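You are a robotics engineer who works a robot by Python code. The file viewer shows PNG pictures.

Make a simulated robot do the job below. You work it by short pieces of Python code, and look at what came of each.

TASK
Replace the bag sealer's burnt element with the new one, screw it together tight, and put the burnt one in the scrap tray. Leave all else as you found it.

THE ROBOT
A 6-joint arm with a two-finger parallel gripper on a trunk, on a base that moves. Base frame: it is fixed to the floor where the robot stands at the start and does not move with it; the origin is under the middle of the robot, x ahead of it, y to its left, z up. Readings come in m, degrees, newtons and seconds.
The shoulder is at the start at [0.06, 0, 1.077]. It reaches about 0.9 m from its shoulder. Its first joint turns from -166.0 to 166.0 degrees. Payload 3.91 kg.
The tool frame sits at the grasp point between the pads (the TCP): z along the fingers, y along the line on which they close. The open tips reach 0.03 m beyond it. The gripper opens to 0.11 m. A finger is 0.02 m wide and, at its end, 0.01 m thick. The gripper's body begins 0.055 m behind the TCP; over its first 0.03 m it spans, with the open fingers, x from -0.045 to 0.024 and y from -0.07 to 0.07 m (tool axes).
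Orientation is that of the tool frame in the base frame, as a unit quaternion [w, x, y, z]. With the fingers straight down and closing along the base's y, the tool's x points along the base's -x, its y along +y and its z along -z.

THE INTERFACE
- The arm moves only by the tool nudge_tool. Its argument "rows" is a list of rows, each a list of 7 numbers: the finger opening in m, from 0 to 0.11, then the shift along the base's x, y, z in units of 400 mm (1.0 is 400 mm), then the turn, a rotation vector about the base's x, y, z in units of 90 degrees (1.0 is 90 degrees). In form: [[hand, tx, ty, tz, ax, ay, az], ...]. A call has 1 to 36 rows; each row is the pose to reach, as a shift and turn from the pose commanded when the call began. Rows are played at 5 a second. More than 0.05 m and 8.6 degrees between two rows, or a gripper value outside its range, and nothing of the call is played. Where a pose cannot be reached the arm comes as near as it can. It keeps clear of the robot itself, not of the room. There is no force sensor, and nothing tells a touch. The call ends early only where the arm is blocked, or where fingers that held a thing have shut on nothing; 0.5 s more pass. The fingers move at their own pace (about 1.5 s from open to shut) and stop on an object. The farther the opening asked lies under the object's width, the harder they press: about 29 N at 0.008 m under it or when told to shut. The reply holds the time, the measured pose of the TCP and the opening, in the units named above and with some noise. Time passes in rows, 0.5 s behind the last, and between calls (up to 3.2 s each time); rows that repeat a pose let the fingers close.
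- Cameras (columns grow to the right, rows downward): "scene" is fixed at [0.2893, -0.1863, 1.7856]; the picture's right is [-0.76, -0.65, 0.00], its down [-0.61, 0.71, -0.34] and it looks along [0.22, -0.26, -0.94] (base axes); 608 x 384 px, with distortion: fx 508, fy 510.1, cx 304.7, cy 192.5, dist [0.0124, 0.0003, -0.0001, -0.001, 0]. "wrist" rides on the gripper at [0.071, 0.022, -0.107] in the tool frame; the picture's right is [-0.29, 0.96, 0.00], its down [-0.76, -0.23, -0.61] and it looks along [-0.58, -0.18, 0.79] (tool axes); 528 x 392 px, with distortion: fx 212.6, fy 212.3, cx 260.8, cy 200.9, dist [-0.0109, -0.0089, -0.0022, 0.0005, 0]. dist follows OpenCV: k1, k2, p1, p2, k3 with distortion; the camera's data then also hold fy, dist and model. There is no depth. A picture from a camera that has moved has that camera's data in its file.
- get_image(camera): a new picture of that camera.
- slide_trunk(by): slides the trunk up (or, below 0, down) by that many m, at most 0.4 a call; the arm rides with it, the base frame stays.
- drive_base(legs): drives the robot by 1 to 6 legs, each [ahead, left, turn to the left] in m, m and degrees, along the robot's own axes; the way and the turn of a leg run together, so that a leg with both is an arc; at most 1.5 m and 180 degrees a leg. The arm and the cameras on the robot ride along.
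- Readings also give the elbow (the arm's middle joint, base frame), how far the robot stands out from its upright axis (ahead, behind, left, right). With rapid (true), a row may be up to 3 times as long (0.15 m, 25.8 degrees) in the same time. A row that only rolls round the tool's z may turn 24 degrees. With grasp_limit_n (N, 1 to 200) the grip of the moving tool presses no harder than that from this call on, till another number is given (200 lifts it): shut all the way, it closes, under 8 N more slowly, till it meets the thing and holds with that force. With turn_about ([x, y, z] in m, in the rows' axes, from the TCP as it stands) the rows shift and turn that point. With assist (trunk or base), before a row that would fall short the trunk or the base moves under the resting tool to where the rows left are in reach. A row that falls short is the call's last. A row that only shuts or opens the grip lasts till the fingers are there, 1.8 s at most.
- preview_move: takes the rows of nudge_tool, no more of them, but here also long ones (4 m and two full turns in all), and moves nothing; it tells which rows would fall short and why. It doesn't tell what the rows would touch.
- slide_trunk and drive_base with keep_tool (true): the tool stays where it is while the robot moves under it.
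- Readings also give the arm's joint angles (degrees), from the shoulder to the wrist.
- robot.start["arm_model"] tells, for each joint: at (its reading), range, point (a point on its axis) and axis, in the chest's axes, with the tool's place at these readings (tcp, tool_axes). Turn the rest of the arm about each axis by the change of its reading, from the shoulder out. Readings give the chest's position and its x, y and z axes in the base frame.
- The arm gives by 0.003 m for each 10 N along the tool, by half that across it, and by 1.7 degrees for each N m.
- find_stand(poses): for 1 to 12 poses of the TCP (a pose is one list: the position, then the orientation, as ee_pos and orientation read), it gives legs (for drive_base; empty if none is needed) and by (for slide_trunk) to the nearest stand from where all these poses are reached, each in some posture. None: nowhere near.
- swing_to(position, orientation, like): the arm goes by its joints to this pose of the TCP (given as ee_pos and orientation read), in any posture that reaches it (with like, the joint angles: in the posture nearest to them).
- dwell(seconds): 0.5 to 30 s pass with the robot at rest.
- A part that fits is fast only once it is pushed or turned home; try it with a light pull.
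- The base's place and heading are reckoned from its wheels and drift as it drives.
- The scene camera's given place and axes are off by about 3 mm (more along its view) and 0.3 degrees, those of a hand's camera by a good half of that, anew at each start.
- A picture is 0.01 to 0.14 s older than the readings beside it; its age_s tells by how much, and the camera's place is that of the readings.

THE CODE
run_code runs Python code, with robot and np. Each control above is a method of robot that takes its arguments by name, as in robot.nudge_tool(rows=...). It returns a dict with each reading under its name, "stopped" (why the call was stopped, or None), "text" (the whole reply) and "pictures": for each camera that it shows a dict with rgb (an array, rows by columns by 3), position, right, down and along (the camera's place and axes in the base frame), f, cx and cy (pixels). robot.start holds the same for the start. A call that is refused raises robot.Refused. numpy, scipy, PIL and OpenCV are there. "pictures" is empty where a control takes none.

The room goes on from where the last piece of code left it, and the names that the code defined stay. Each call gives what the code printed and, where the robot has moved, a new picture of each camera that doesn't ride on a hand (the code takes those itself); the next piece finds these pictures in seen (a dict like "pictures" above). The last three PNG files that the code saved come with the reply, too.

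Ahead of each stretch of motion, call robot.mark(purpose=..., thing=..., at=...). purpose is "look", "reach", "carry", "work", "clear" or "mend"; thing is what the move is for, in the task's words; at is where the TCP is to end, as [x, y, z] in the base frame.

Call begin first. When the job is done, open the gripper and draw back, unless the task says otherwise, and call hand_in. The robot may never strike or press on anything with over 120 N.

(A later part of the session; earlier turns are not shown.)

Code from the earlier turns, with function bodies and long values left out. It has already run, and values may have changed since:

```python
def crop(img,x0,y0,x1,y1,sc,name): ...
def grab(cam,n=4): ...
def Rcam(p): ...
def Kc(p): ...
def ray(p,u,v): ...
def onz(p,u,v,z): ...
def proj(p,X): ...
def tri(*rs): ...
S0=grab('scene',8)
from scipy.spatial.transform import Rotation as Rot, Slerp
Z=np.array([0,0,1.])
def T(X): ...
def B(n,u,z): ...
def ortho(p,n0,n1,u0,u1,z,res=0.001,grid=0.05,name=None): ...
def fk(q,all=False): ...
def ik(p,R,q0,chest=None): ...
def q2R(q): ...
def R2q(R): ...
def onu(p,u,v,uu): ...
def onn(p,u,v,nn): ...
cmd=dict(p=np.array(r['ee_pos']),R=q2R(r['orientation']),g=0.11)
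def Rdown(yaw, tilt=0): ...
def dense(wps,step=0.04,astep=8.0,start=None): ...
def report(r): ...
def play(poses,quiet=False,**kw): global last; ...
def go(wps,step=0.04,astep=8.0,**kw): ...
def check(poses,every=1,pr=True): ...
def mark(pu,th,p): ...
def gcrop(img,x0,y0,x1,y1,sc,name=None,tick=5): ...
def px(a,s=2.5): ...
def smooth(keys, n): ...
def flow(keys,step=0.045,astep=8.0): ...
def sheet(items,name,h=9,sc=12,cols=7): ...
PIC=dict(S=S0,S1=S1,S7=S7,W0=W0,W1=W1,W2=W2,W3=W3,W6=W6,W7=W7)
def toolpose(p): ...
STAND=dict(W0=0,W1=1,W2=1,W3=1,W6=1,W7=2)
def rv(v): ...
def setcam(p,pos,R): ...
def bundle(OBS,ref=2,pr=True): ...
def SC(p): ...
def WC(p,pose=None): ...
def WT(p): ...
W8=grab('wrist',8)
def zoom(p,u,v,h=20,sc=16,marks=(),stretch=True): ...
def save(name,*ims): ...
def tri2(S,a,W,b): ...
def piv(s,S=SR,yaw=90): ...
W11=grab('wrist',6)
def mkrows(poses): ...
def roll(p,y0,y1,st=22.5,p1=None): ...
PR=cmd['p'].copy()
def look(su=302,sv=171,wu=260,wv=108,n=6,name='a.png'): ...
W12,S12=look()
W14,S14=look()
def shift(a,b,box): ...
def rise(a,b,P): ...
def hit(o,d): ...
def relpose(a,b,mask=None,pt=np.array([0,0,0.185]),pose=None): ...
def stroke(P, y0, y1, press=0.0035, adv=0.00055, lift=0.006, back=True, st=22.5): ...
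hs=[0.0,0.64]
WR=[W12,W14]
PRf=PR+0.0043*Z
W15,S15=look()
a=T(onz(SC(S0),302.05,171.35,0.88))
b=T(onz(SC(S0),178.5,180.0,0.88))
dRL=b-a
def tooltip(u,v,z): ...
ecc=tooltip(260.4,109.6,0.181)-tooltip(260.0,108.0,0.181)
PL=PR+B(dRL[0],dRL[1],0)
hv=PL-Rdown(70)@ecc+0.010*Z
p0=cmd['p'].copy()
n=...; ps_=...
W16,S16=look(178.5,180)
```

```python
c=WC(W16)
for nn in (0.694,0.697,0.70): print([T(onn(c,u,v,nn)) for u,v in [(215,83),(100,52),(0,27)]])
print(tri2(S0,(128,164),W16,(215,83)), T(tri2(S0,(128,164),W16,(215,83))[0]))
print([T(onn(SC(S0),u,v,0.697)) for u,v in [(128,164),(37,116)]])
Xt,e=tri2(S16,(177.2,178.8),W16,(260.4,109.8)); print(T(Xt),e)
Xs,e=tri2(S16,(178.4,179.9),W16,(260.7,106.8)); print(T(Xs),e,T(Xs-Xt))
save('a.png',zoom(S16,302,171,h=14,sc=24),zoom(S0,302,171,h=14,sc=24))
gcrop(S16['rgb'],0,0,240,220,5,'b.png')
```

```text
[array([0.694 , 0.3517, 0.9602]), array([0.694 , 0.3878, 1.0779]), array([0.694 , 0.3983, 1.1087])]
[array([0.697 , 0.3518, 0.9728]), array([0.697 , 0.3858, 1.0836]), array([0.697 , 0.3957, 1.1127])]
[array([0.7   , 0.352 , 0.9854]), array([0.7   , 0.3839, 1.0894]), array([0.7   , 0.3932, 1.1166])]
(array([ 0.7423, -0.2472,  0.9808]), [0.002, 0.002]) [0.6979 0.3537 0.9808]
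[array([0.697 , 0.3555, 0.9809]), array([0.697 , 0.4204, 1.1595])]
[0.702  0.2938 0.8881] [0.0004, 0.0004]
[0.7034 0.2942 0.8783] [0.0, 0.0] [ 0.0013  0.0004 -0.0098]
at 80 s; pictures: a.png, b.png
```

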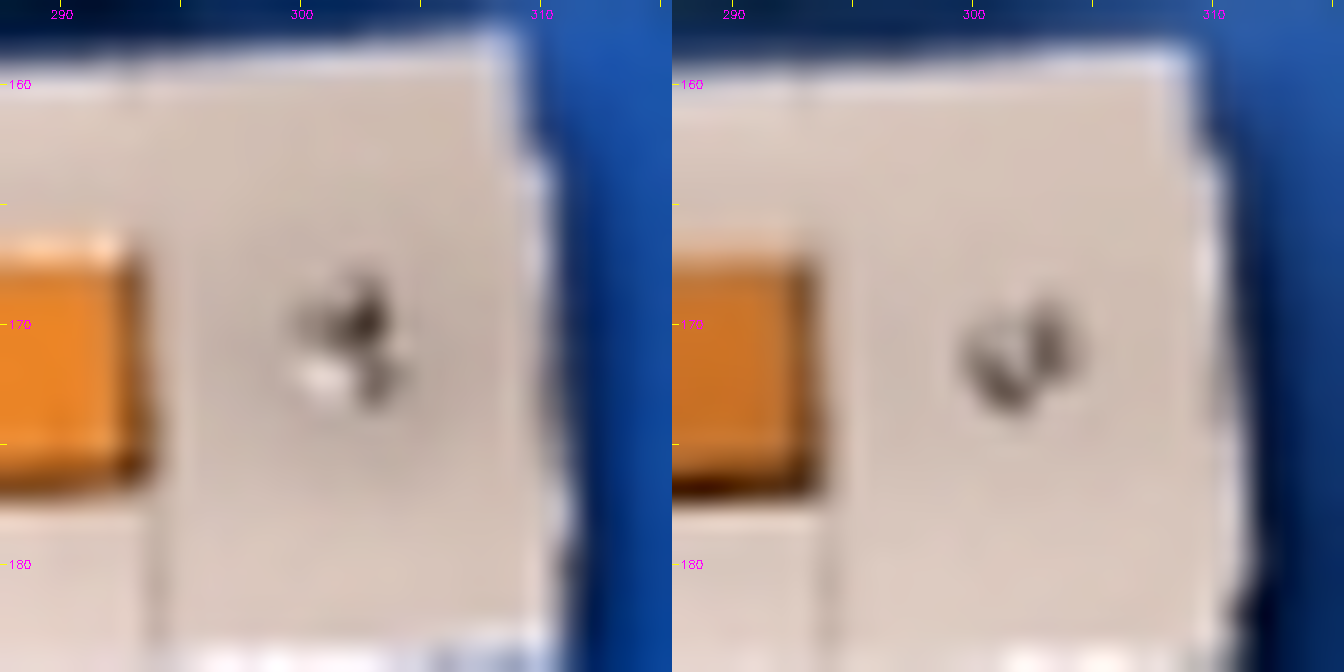

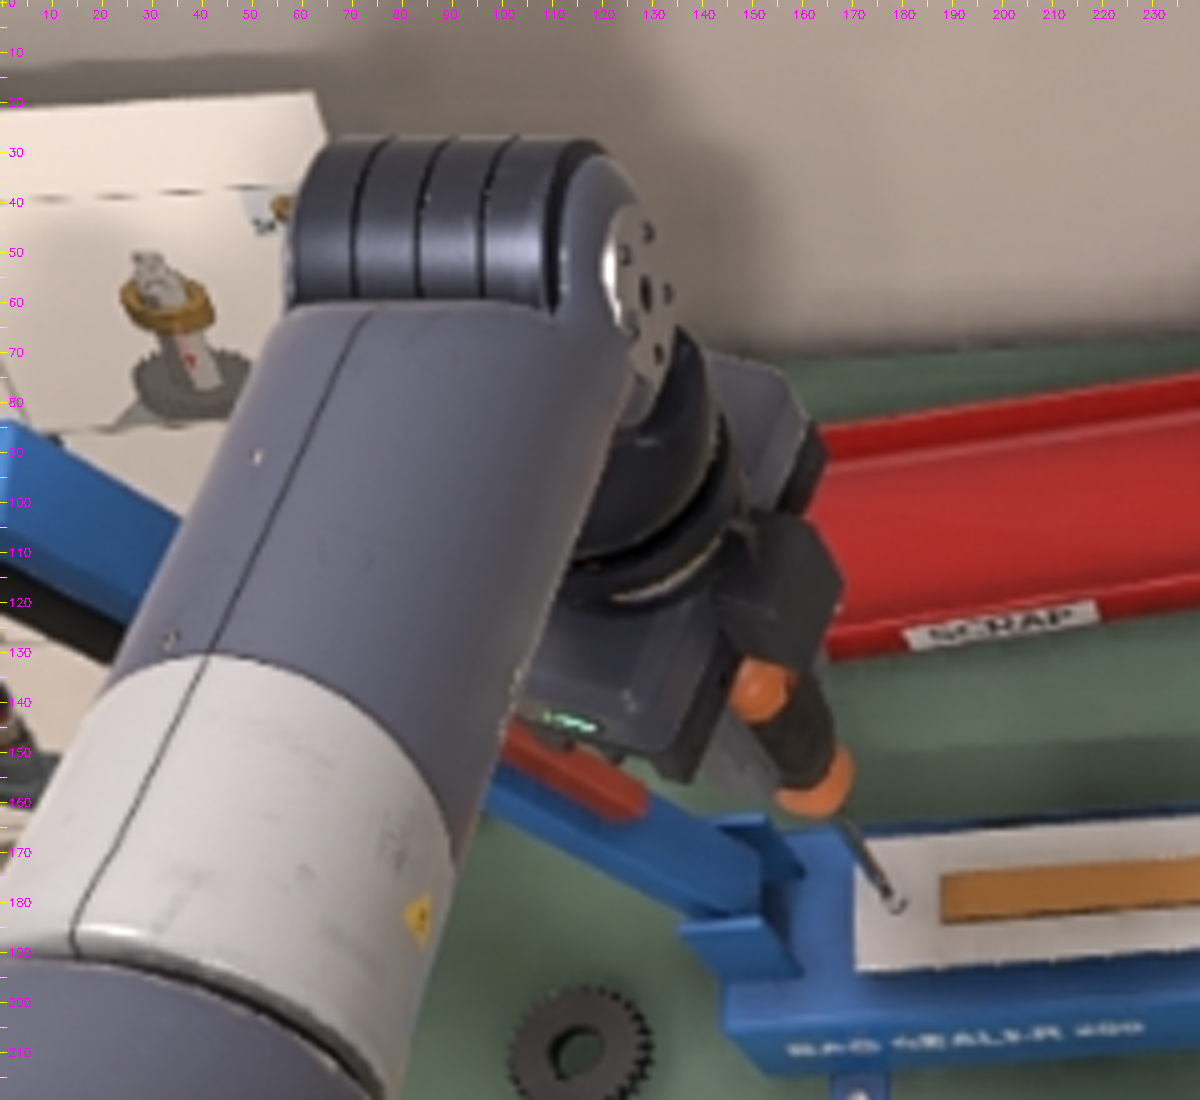

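```python
PL=B(0.7031,0.2945,T(PR)[2]-0.0005); inL=B(0.7040,0.2957,T(PR)[2]-0.0005)-PL
def stroke(P,y0,y1,press=0.0035,adv=0.0006,lift=0.006,back=True,st=22.5,off=np.zeros(3)):
    ps=[]
    if back: ps+=[(P+0.002*Z,Rdown(y1),0.0),(P+off+lift*Z,Rdown(y1),0.0)]+roll(P+off+lift*Z,y1,y0)
    else: ps+=[(P+off+lift*Z,Rdown(y0),0.0)]
    ps+=[(P+off+0.001*Z,Rdown(y0),0.0),(P+off-0.002*Z,Rdown(y0),0.0),(P-press*Z,Rdown(y0),0.0)]+roll(P-press*Z,y0,y1,st,P+(adv-press)*Z)
    return play(ps)
mark('work','left screw',PL-0.005*Z)
stroke(PL,70,340,press=0.005,back=False,st=18,off=inL)
W17,S17=look(178.5,180); print(shift(W12,W17,(238,172,280,200)))
```

```text
t 84.0 cmd [0.7031 0.2945 1.0547] err mm [0.7 1.  4.5] deg [-0.06 -0.25  0.04] g 0.0314 q [49.4, 29.4, 0.0, 80.7, -0.1, 69.7, -164.3] stop None
[ 0.8294 -0.0126  0.9908]
at 84 s; pictures: scene, a.png
```

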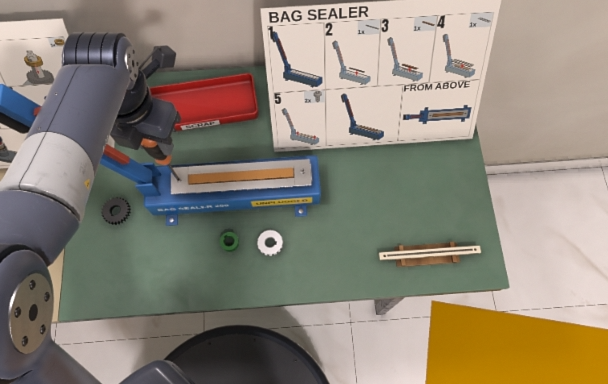

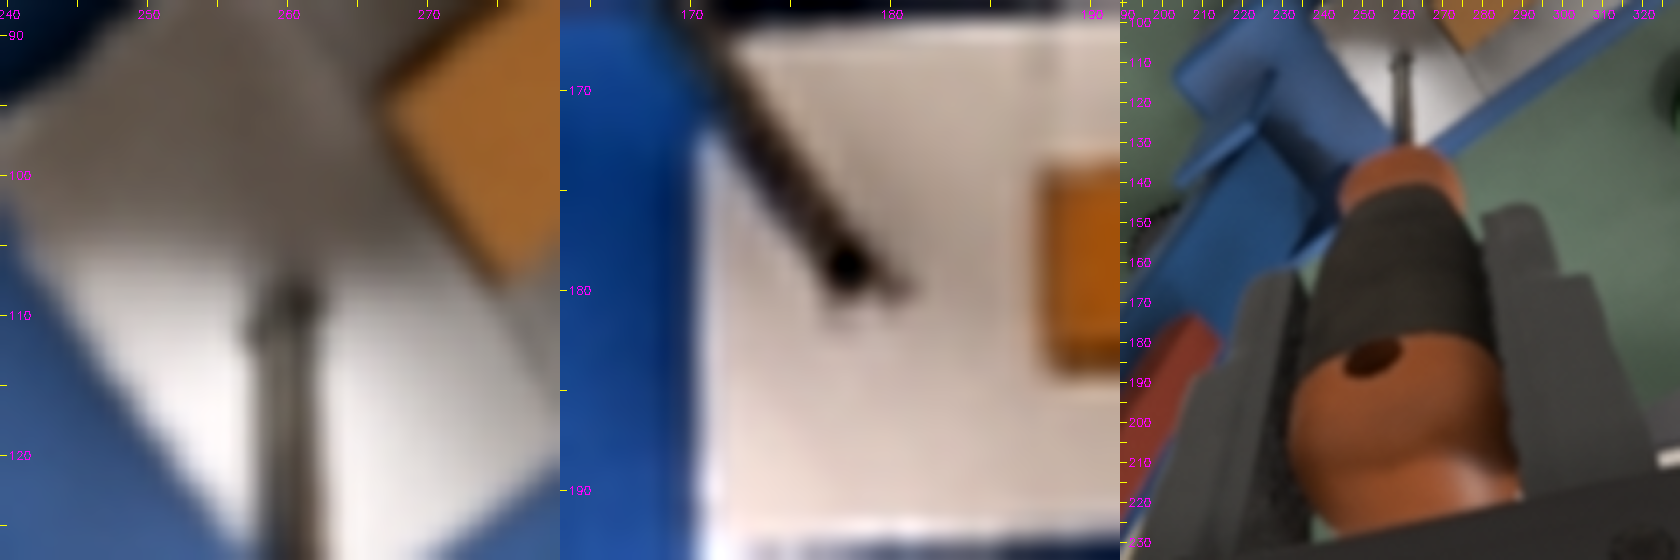

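```python
hl=[0.0]; WL=[W17]
for k in range(5):
    stroke(PL+(0.0005+hl[-1]/1e3)*Z,70,340,press=0.003,off=inL)
    W,S=look(178.5,180); WL.append(W); rp=relpose(W17,W); hl.append(rp[0][2]); print(rp,shift(W17,W,(238,172,280,200)))
    if hl[-1]-hl[-2]<0.4 or hl[-1]-hl[-2]>0.9: break
```

```text
t 90.4 cmd [0.7031 0.2945 1.0572] err mm [0.  0.8 2.9] deg [-0.04 -0.36  0.04] g 0.0314 q [49.5, 29.1, 0.0, 81.1, 0.0, 69.4, -164.4] stop None
(array([-0.02,  0.24,  0.63]), array([ 0.05, -0.16, -0.01]), 161, 0.088) [0.013  0.0276 0.9996]
t 96.6 cmd [0.7031 0.2945 1.0578] err mm [0.  0.9 3.1] deg [-0.04 -0.36  0.2 ] g 0.0314 q [49.5, 29.1, 0.0, 80.9, 0.0, 69.7, -164.4] stop None
(array([0.15, 0.25, 1.42]), array([ 0.09, -0.08, -0.09]), 163, 0.097) [-0.0184  0.0565  0.9995]
t 102.8 cmd [0.7031 0.2945 1.0586] err mm [0.3 0.2 2.2] deg [ 0.14 -0.09  0.04] g 0.0314 q [49.6, 29.2, 0.0, 80.6, 0.1, 70.0, -164.6] stop None
(array([0.11, 0.25, 1.97]), array([ 0.19, -0.01,  0.04]), 163, 0.09) [0.0091 0.0815 0.9995]
t 109.0 cmd [0.7031 0.2945 1.0591] err mm [1.7 0.6 3.9] deg [ 0.14 -0.09 -0.06] g 0.0319 q [49.5, 29.2, 0.0, 80.5, 0.0, 70.1, -164.4] stop None
(array([0.08, 0.23, 2.73]), array([ 0.13, -0.05, -0.14]), 164, 0.099) [0.141  0.09   0.9992]
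t 115.3 cmd [0.7031 0.2945 1.0599] err mm [ 0.4 -0.   2.3] deg [ 0.03 -0.11 -0.06] g 0.0319 q [49.5, 29.2, 0.0, 80.4, 0.0, 70.2, -164.3] stop None
(array([0.03, 0.34, 3.42]), array([ 0.1 , -0.05, -0.1 ]), 164, 0.128) [0.1272 0.0918 0.9991]
at 115 s; pictures: scene, a.png
```

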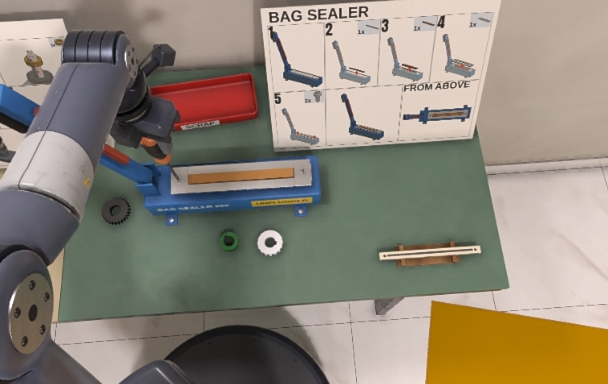

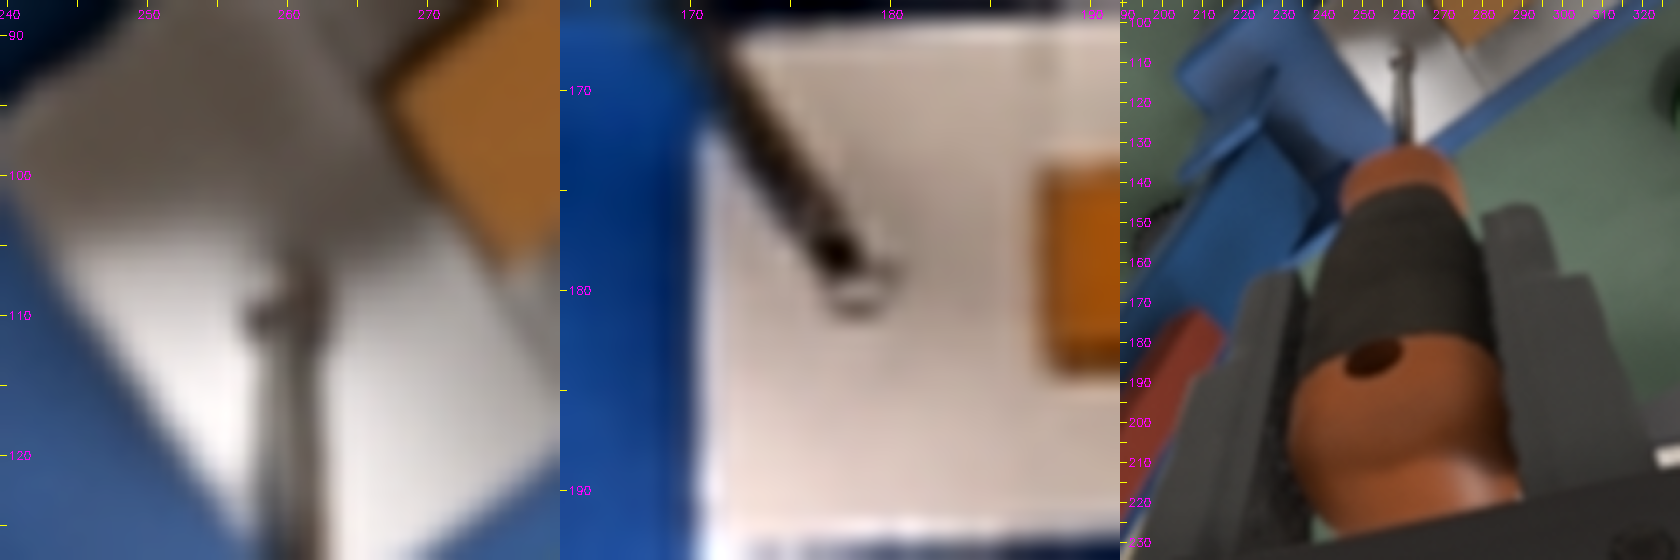

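```python
for k in range(2):
    stroke(PL+(0.0005+hl[-1]/1e3)*Z,70,340,press=0.003,adv=0.0003,off=inL)
    W,S=look(178.5,180); WL.append(W); rp=relpose(W17,W); hl.append(rp[0][2]); print(rp,relpose(WL[-2],W),shift(W17,W,(238,172,280,200)))
    if hl[-1]-hl[-2]<0.3 or hl[-1]-hl[-2]>0.9: break
```

```text
t 121.7 cmd [0.7031 0.2945 1.0603] err mm [0.1 0.3 3.1] deg [ 0.05 -0.22 -0.06] g 0.0319 q [49.5, 29.0, 0.0, 80.6, 0.1, 70.1, -164.4] stop None
(array([-1.13,  0.18,  3.8 ]), array([ 0.08, -0.47, -0.06]), 164, 0.106) (array([-0.45,  0.04,  0.46]), array([ 0.03, -0.08,  0.06]), 161, 0.092) [0.1301 0.1037 0.9989]
t 127.9 cmd [0.7031 0.2945 1.0607] err mm [0.5 0.1 2.7] deg [ 0.16 -0.2   0.1 ] g 0.0319 q [49.6, 29.1, 0.0, 80.5, 0.2, 70.2, -164.7] stop None
(array([-1.32,  0.09,  3.68]), array([ 0.13, -0.55,  0.09]), 164, 0.111) (array([0.13, 0.08, 0.06]), array([0.04, 0.03, 0.16]), 163, 0.065) [0.1748 0.149  0.999 ]
at 128 s; pictures: scene, a.png
```

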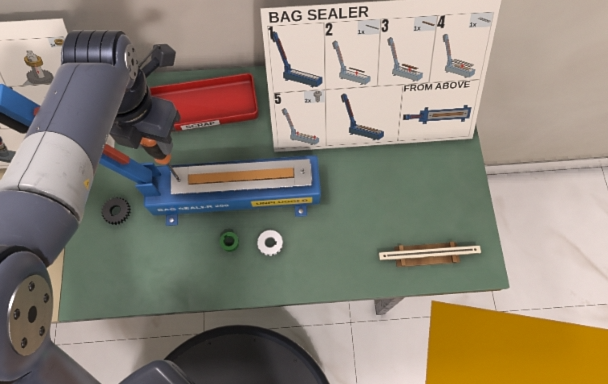

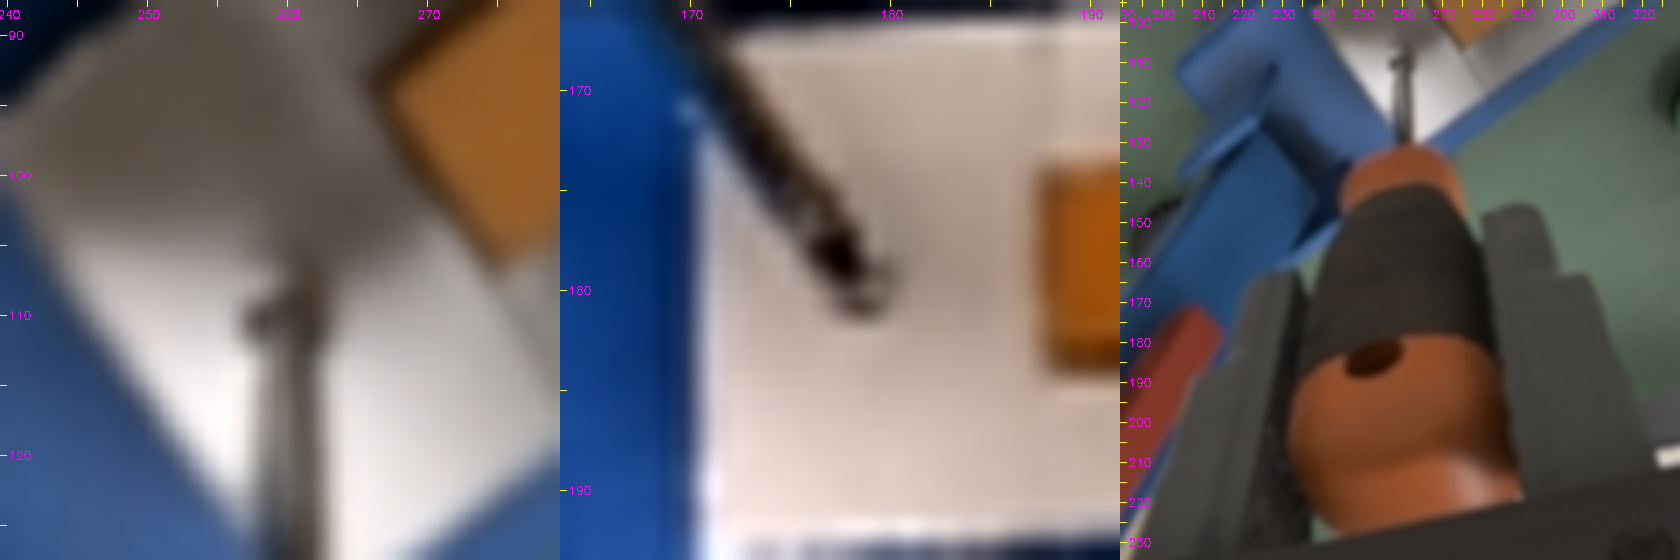

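```python
for u_ in (-0.02,0.75):
  for q0 in ([120,50,0,100,-90,90,0],[120,50,0,100,90,90,0],[120,50,0,100,90,-90,0],[120,50,0,100,90,90,-150],[120,50,0,100,-90,90,150],[120,50,0,100,-90,90,-150],[-30,50,0,100,90,90,150]):
    q,e=ik(B(0.505,u_,0.817),Rdown(0,86.7),q0); print(u_,np.round(q),round(e,4))
```

```text
-0.02 [  80.   88.    0.  114. -164.  110.    4.] 0.9744
-0.02 [126.  81.   0.  94.  98.  86.   5.] 0.0
-0.02 [126.  81.   0.  94.  98.  86.   5.] 0.0
-0.02 [ 126.   80.    0.   93.  -83.  -86. -172.] 0.0344
-0.02 [126.  82.   0.  99. -76. -88. 172.] 0.1727
-0.02 [ 126.   80.    0.   93.  -83.  -86. -172.] 0.0344
-0.02 [126.  82.   0.  99. -76. -88. 172.] 0.1727
0.75 [-37.  82.   0.  82. -96.  85. -16.] 0.0
0.75 [  4.  83.   0. 107. 164.  96.   1.] 1.0887
0.75 [  4.  83.   0. 107. 164.  96.   1.] 1.0887
0.75 [ -36.   82.    0.   92.   73.  -86. -172.] 0.3163
0.75 [-37.  82.   0.  82.  84. -85. 164.] 0.0
0.75 [ -36.   82.    0.   92.   73.  -86. -172.] 0.3163
0.75 [-37.  82.   0.  82.  84. -85. 164.] 0.0
at 128 s; pictures: none, as the robot has not moved
```

```python
def flow(keys,step=0.045,astep=8.3):
    fine=smooth(keys,1500); p,R=B(*keys[0][:3]),Rdown(*keys[0][3:5]); c=[]
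    for q in fine:
        c.append(max(np.linalg.norm(q[0]-p)/step,np.degrees(Rot.from_matrix(q[1]@R.T).magnitude())/astep)); p,R=q[0],q[1]
    c=np.cumsum(c); n=int(np.ceil(c[-1]))
    return [fine[min(len(fine)-1,int(np.searchsorted(c,c[-1]*i/n)))] for i in range(1,n)]+[fine[-1]]
tipT=np.array([0,0,0.185])
ps_=[(B(0.7031,0.2945,z),Rdown(340),0.0) for z in (1.066,1.073,1.085)]+flow([(0.7031,0.2945,1.085,340,0),(0.66,0.20,1.11,270,0),(0.55,0.03,1.08,110,8),(0.51,-0.02,0.97,35,45),(0.505,-0.02,0.865,0,86.7)])
check(ps_,4); print([np.round(T(p+R@tipT),2) for p,R,g in ps_[::3]],len(ps_))
print(robot.preview_move(rows=mkrows(ps_[1::2]))['text'])
```

```text
0 [  50.   29.    0.   80.    0.   71. -165.] 0.0 elb [0.397 0.319 1.41 ] wr [0.703 0.294 1.271]
4 [  53.   26.    0.   79.    0.   75. -151.] 0.0 elb [0.38  0.314 1.416] wr [0.693 0.271 1.299]
8 [  59.   24.    0.   80.    0.   76. -125.] 0.0 elb [0.363 0.303 1.422] wr [0.673 0.226 1.312]
12 [ 65.  23.   0.  81.  -0.  76. -98.] 0.0 elb [0.352 0.294 1.425] wr [0.652 0.185 1.315]
16 [ 71.  22.   0.  83.  -1.  76. -70.] 0.0 elb [0.344 0.285 1.426] wr [0.631 0.148 1.312]
20 [ 76.  22.   0.  83.  -1.  76. -43.] 0.0 elb [0.341 0.274 1.425] wr [0.612 0.111 1.308]
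24 [ 82.  24.   0.  82.  -1.  78. -16.] 0.0 elb [0.343 0.259 1.422] wr [0.595 0.07  1.3  ]
28 [88. 27.  0. 80.  1. 79. 10.] 0.0 elb [0.345 0.239 1.416] wr [0.574 0.025 1.29 ]
32 [95. 30.  0. 79.  7. 80. 34.] 0.0 elb [0.346 0.213 1.408] wr [ 0.543 -0.024  1.27 ]
36 [105.  36.   0.  80.  21.  79.  49.] 0.0 elb [0.341 0.165 1.388] wr [ 0.485 -0.085  1.213]
40 [116.  43.   0.  88.  43.  72.  50.] 0.0 elb [0.32  0.118 1.364] wr [ 0.398 -0.105  1.123]
44 [124.  55.   0.  98.  77.  70.  28.] 0.0 elb [0.3   0.055 1.31 ] wr [ 0.323 -0.065  0.996]
47 [126.  73.   0.  99.  98.  86.   8.] 0.0 elb [ 0.298 -0.003  1.214] wr [ 0.3   -0.02   0.877]
[array([0.7 , 0.29, 0.88]), array([0.7 , 0.28, 0.9 ]), array([0.68, 0.25, 0.92]), array([0.67, 0.22, 0.92]), array([0.65, 0.19, 0.92]), array([0.63, 0.15, 0.92]), array([0.61, 0.13, 0.92]), array([0.59, 0.1 , 0.92]), array([0.57, 0.08, 0.91]), array([0.55, 0.06, 0.9 ]), array([0.54, 0.05, 0.9 ]), array([0.54, 0.06, 0.88]), array([0.56, 0.06, 0.86]), array([0.6 , 0.06, 0.84]), array([0.64, 0.04, 0.84]), array([0.68, 0.01, 0.84])] 48
every row is in reach
at 128 s; pictures: scene
```

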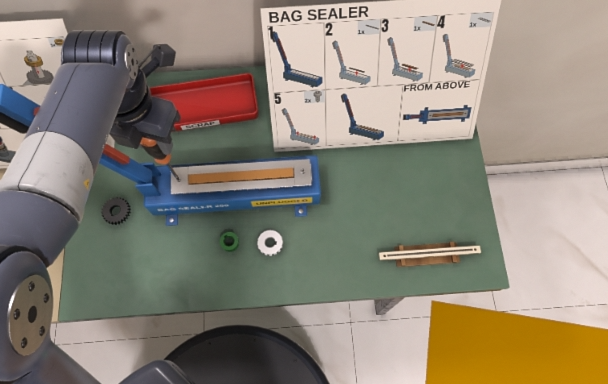

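```python
ps_=[(B(0.7031,0.2945,z),Rdown(340),0.0) for z in (1.066,1.073,1.085)]+flow([(0.7031,0.2945,1.085,340,0),(0.655,0.19,1.11,260,0),(0.54,0.01,1.08,75,5),(0.507,-0.022,0.99,7,42),(0.505,-0.022,0.86,0,86.7)])
check(ps_,8); print([np.round(T(p+R@tipT),2) for p,R,g in ps_[30::2]],len(ps_))
mark('carry','screwdriver',B(0.505,-0.022,0.817))
r=play(ps_[:33]); W18=grab('wrist',4)
r=play(ps_[33:]); W19=grab('wrist',6); S19=grab('scene',6)
gcrop(W18['rgb'],0,0,528,300,3,'a.png',tick=10); gcrop(W19['rgb'],0,0,528,300,3,'b.png',tick=10); gcrop(S19['rgb'],140,130,420,340,5,'c.png')
```

```text
0 [  50.   29.    0.   80.    0.   71. -165.] 0.0 elb [0.397 0.319 1.41 ] wr [0.703 0.294 1.271]
8 [  59.   24.    0.   80.    0.   76. -125.] 0.0 elb [0.364 0.303 1.421] wr [0.674 0.228 1.31 ]
16 [ 70.  22.   0.  82.  -0.  76. -71.] 0.0 elb [0.345 0.286 1.426] wr [0.634 0.152 1.314]
24 [ 81.  23.   0.  82.  -0.  76. -16.] 0.0 elb [0.339 0.265 1.424] wr [0.596 0.08  1.306]
32 [91. 26.  0. 81.  2. 76. 37.] 0.0 elb [0.337 0.236 1.418] wr [0.553 0.01  1.291]
40 [105.  28.   0.  87.  20.  67.  79.] 0.0 elb [0.319 0.205 1.412] wr [ 0.464 -0.047  1.241]
48 [125.  56.   0. 106.  93.  69.  19.] 0.0 elb [0.298 0.05  1.304] wr [ 0.312 -0.025  0.975]
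50 [126.  74.   0.  98.  98.  86.   8.] 0.0 elb [ 0.298 -0.005  1.209] wr [ 0.3   -0.022  0.872]
[array([0.56, 0.05, 0.91]), array([0.55, 0.04, 0.9 ]), array([0.55, 0.03, 0.9 ]), array([0.54, 0.02, 0.89]), array([0.55, 0.02, 0.88]), array([0.57, 0.02, 0.87]), array([0.59, 0.01, 0.86]), array([ 0.62, -0.  ,  0.85]), array([ 0.66, -0.01,  0.85]), array([ 0.68, -0.02,  0.85]), array([ 0.69, -0.02,  0.85])] 51
t 134.9 cmd [0.5516 0.0239 1.0866] err mm [ 0.2 -1.4  2.5] deg [-0.12  0.01  0.17] g 0.0319 q [91.3, 25.5, 0.0, 81.5, 2.4, 76.0, 37.2] stop None
t 139.6 cmd [ 0.505 -0.022  0.86 ] err mm [ 0.3  1.  -1. ] deg [-0.16  0.24 -0.25] g 0.0319 q [126.2, 73.3, 0.0, 99.4, 98.7, 85.4, 7.0] stop None
at 140 s; pictures: scene, a.png, b.png, c.png
```

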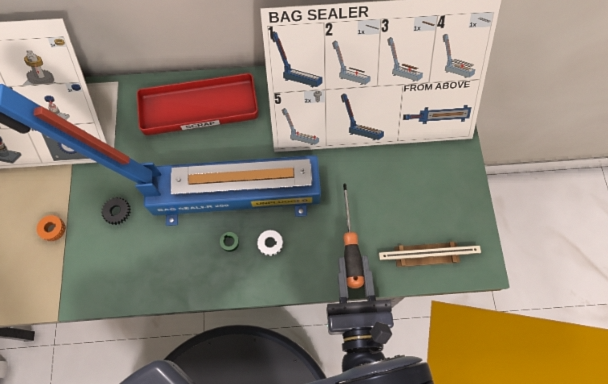

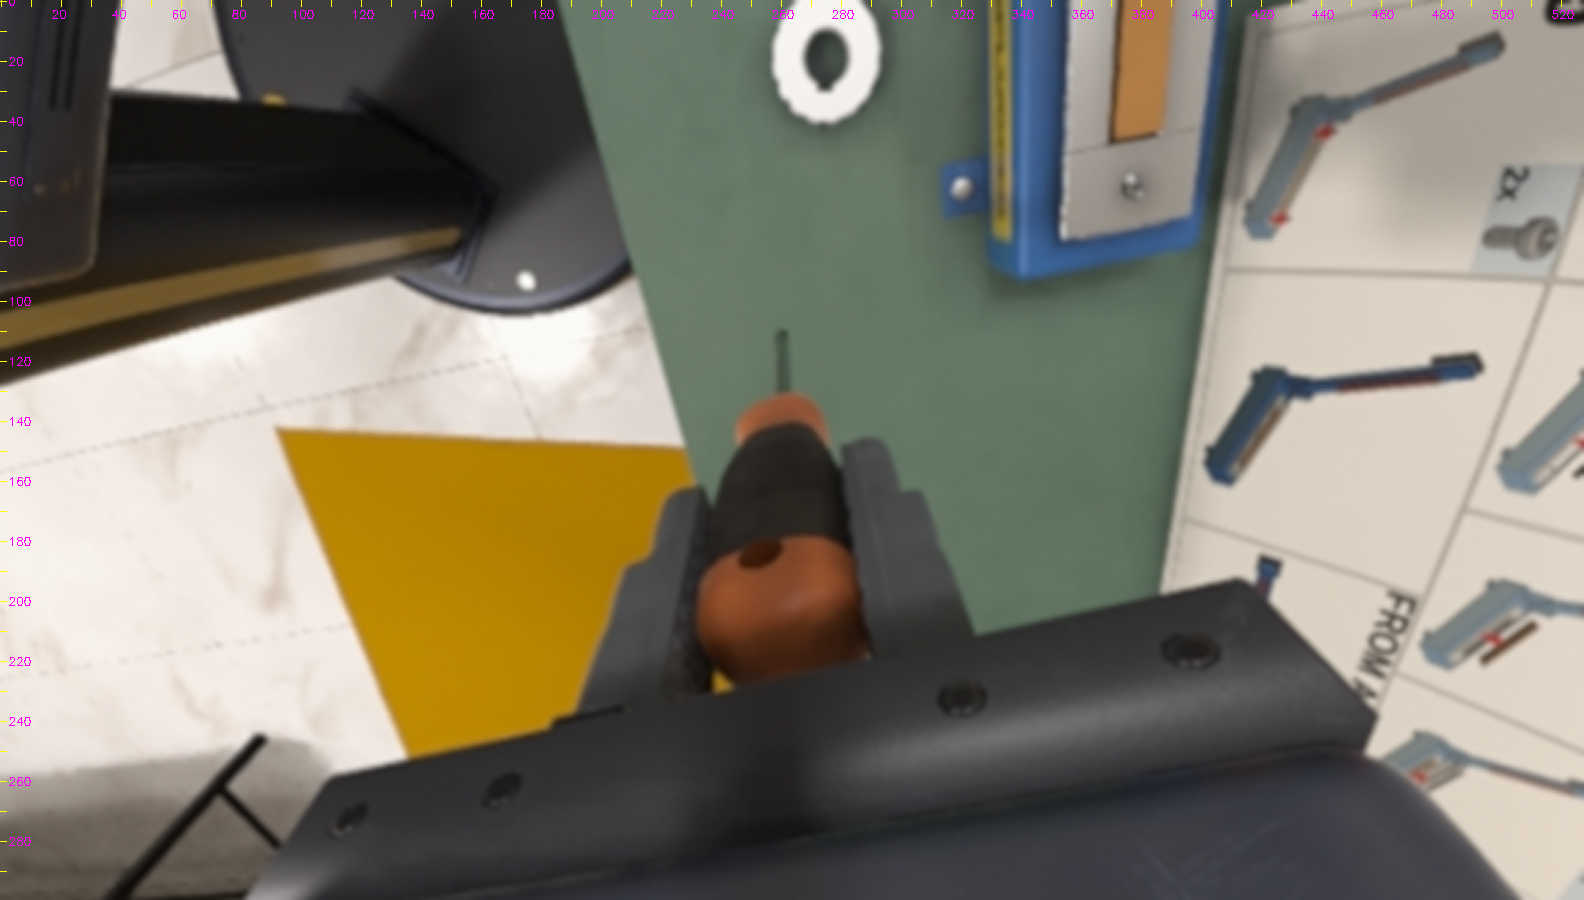

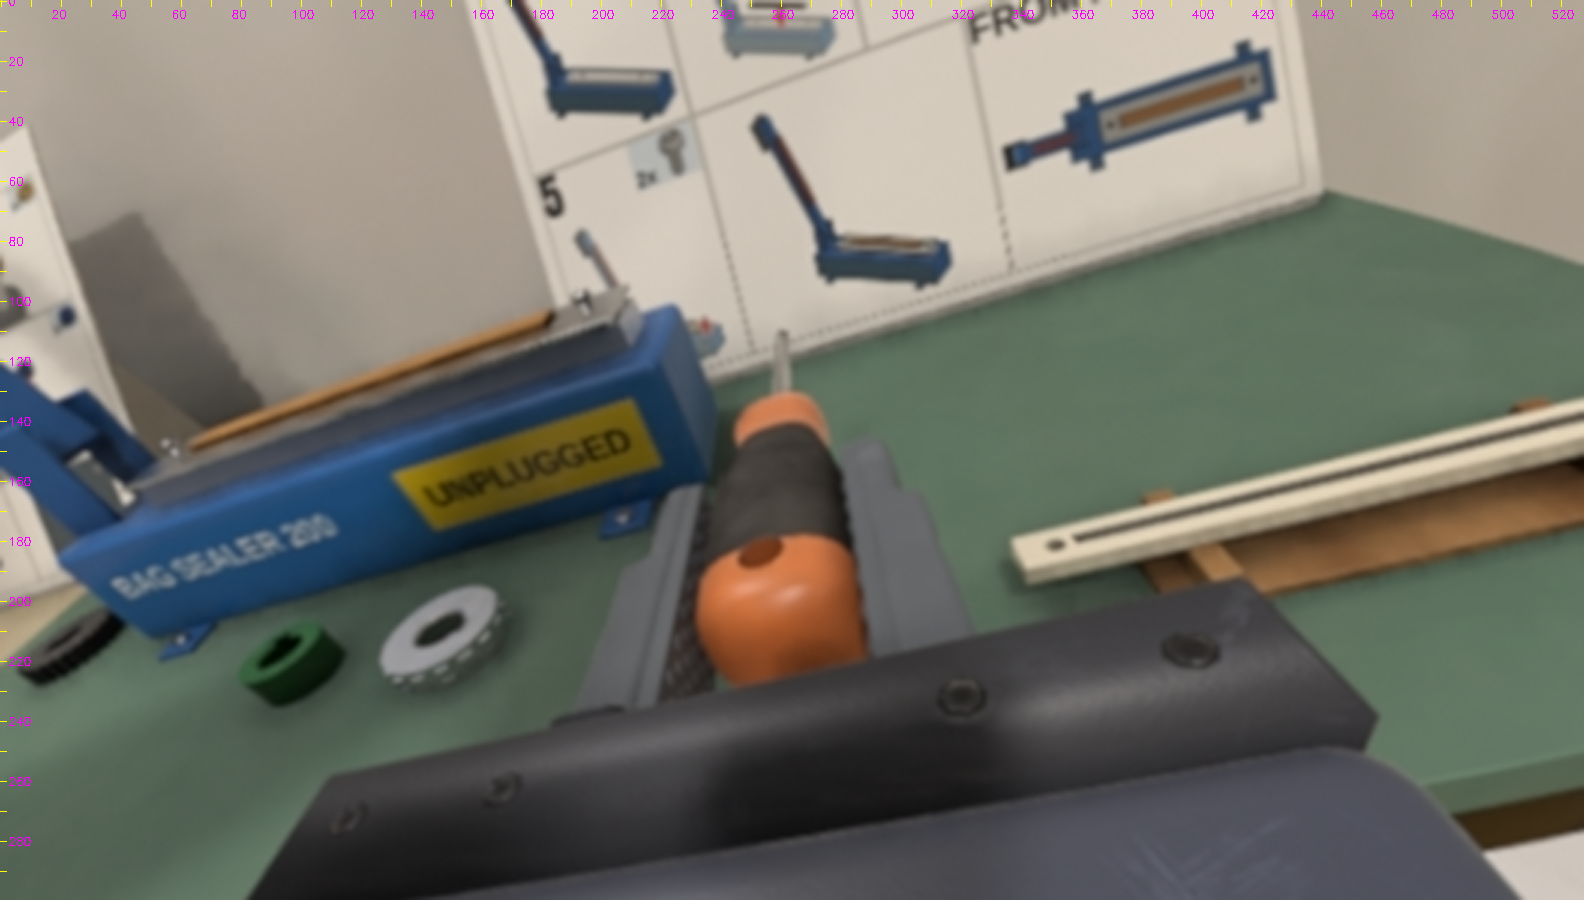

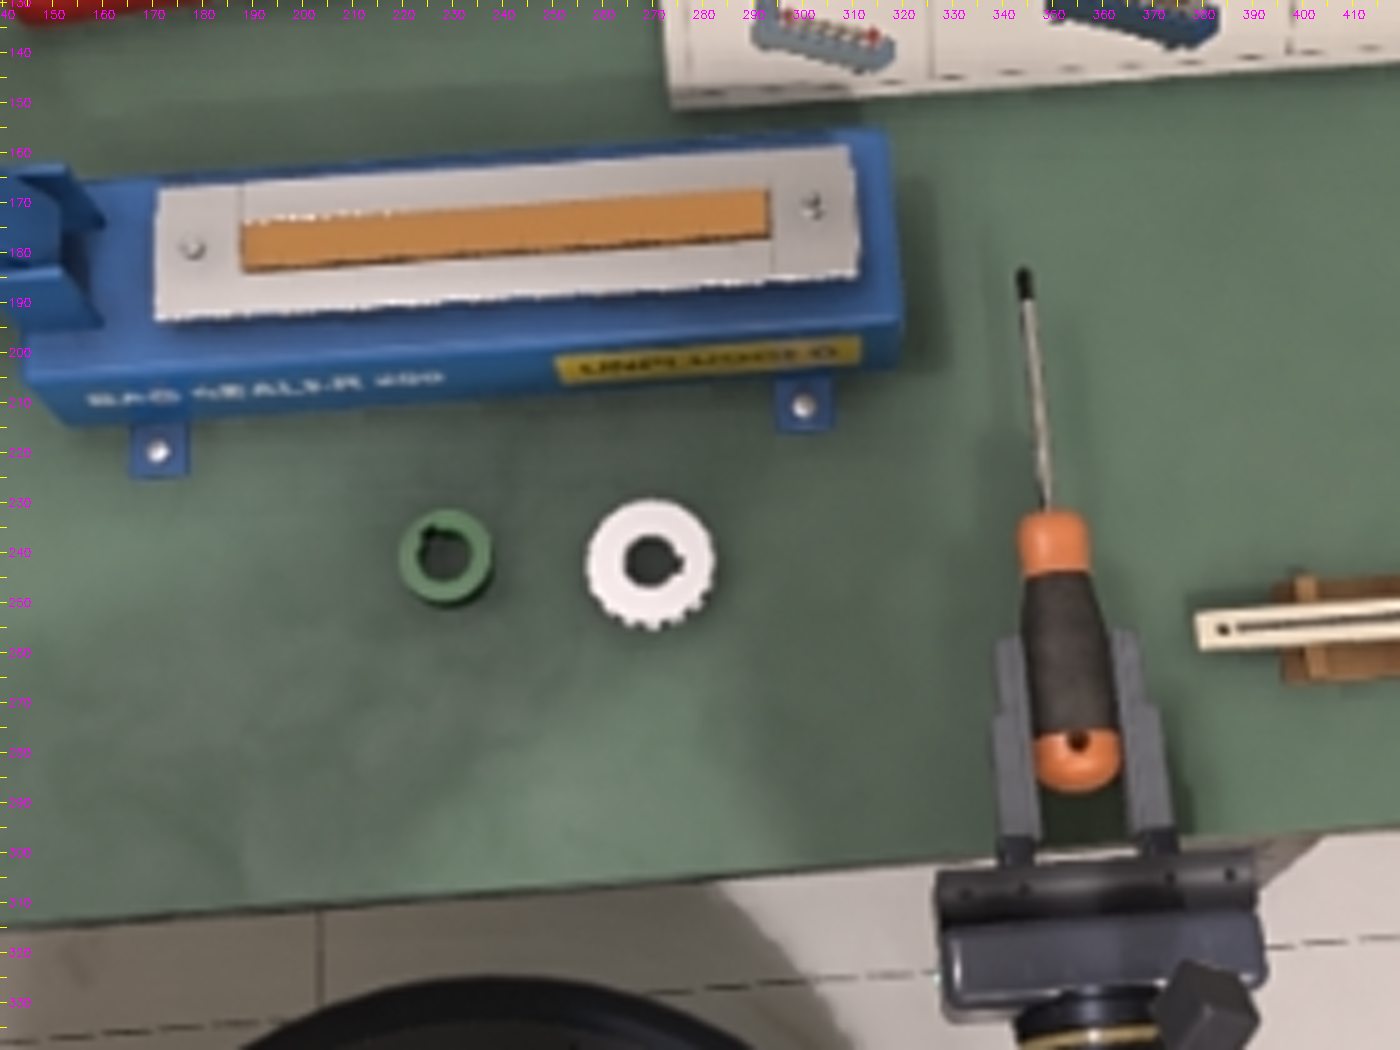

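```python
save('a.png',zoom(W19,200,110,h=32,sc=12),zoom(W19,55,155,h=32,sc=12))
PIC.update(W18=W18,W19=W19,S19=S19,W8=W8,W11=W11,W14=W14,W16=W16); STAND.update(W18=2,W19=2,W8=2,W11=2,W14=2,W16=2)
new=[('W18','footR',319.7,62),('W18','white',275,18.3),('W19','footR',206.8,171.8),('W19','footL',60,212.5),('W19','white',146,209),('W19','green',94,216),('W19','eL',351.6,181),
('W19','tip19',260.4,109.8),('S19','tip19',344,183),('W19','hole19',252.8,183.6),('S19','hole19',355.3,277.8),('W14','footR',287.5,118.5),('W14','eL',413,57),('W14','footRB',226.7,83.8),('W11','footRB',292.8,79.3),('W11','footR',225.3,101.7),('W16','footL',221,101),('W16','footRB',348.8,175.5),('W8','eL',183,130),
('W18','scrRu',377,61),('W19','scrRu',193.3,97.5),('S19','scrRu',302,170.3),('W19','scrLu',55.5,146.5),('S19','scrLu',178,178.8),
('W19','bFR',221.5,123),('S','bFR',319.7,193),('W18','bFR',340,91.5)]
sheet([(a+' '+b,PIC[a],(u,v)) for a,b,u,v in new],'b.png')
gcrop(W19['rgb'],320,110,528,310,7,'c.png')
```

```text
at 140 s; pictures: a.png, b.png, c.png
```

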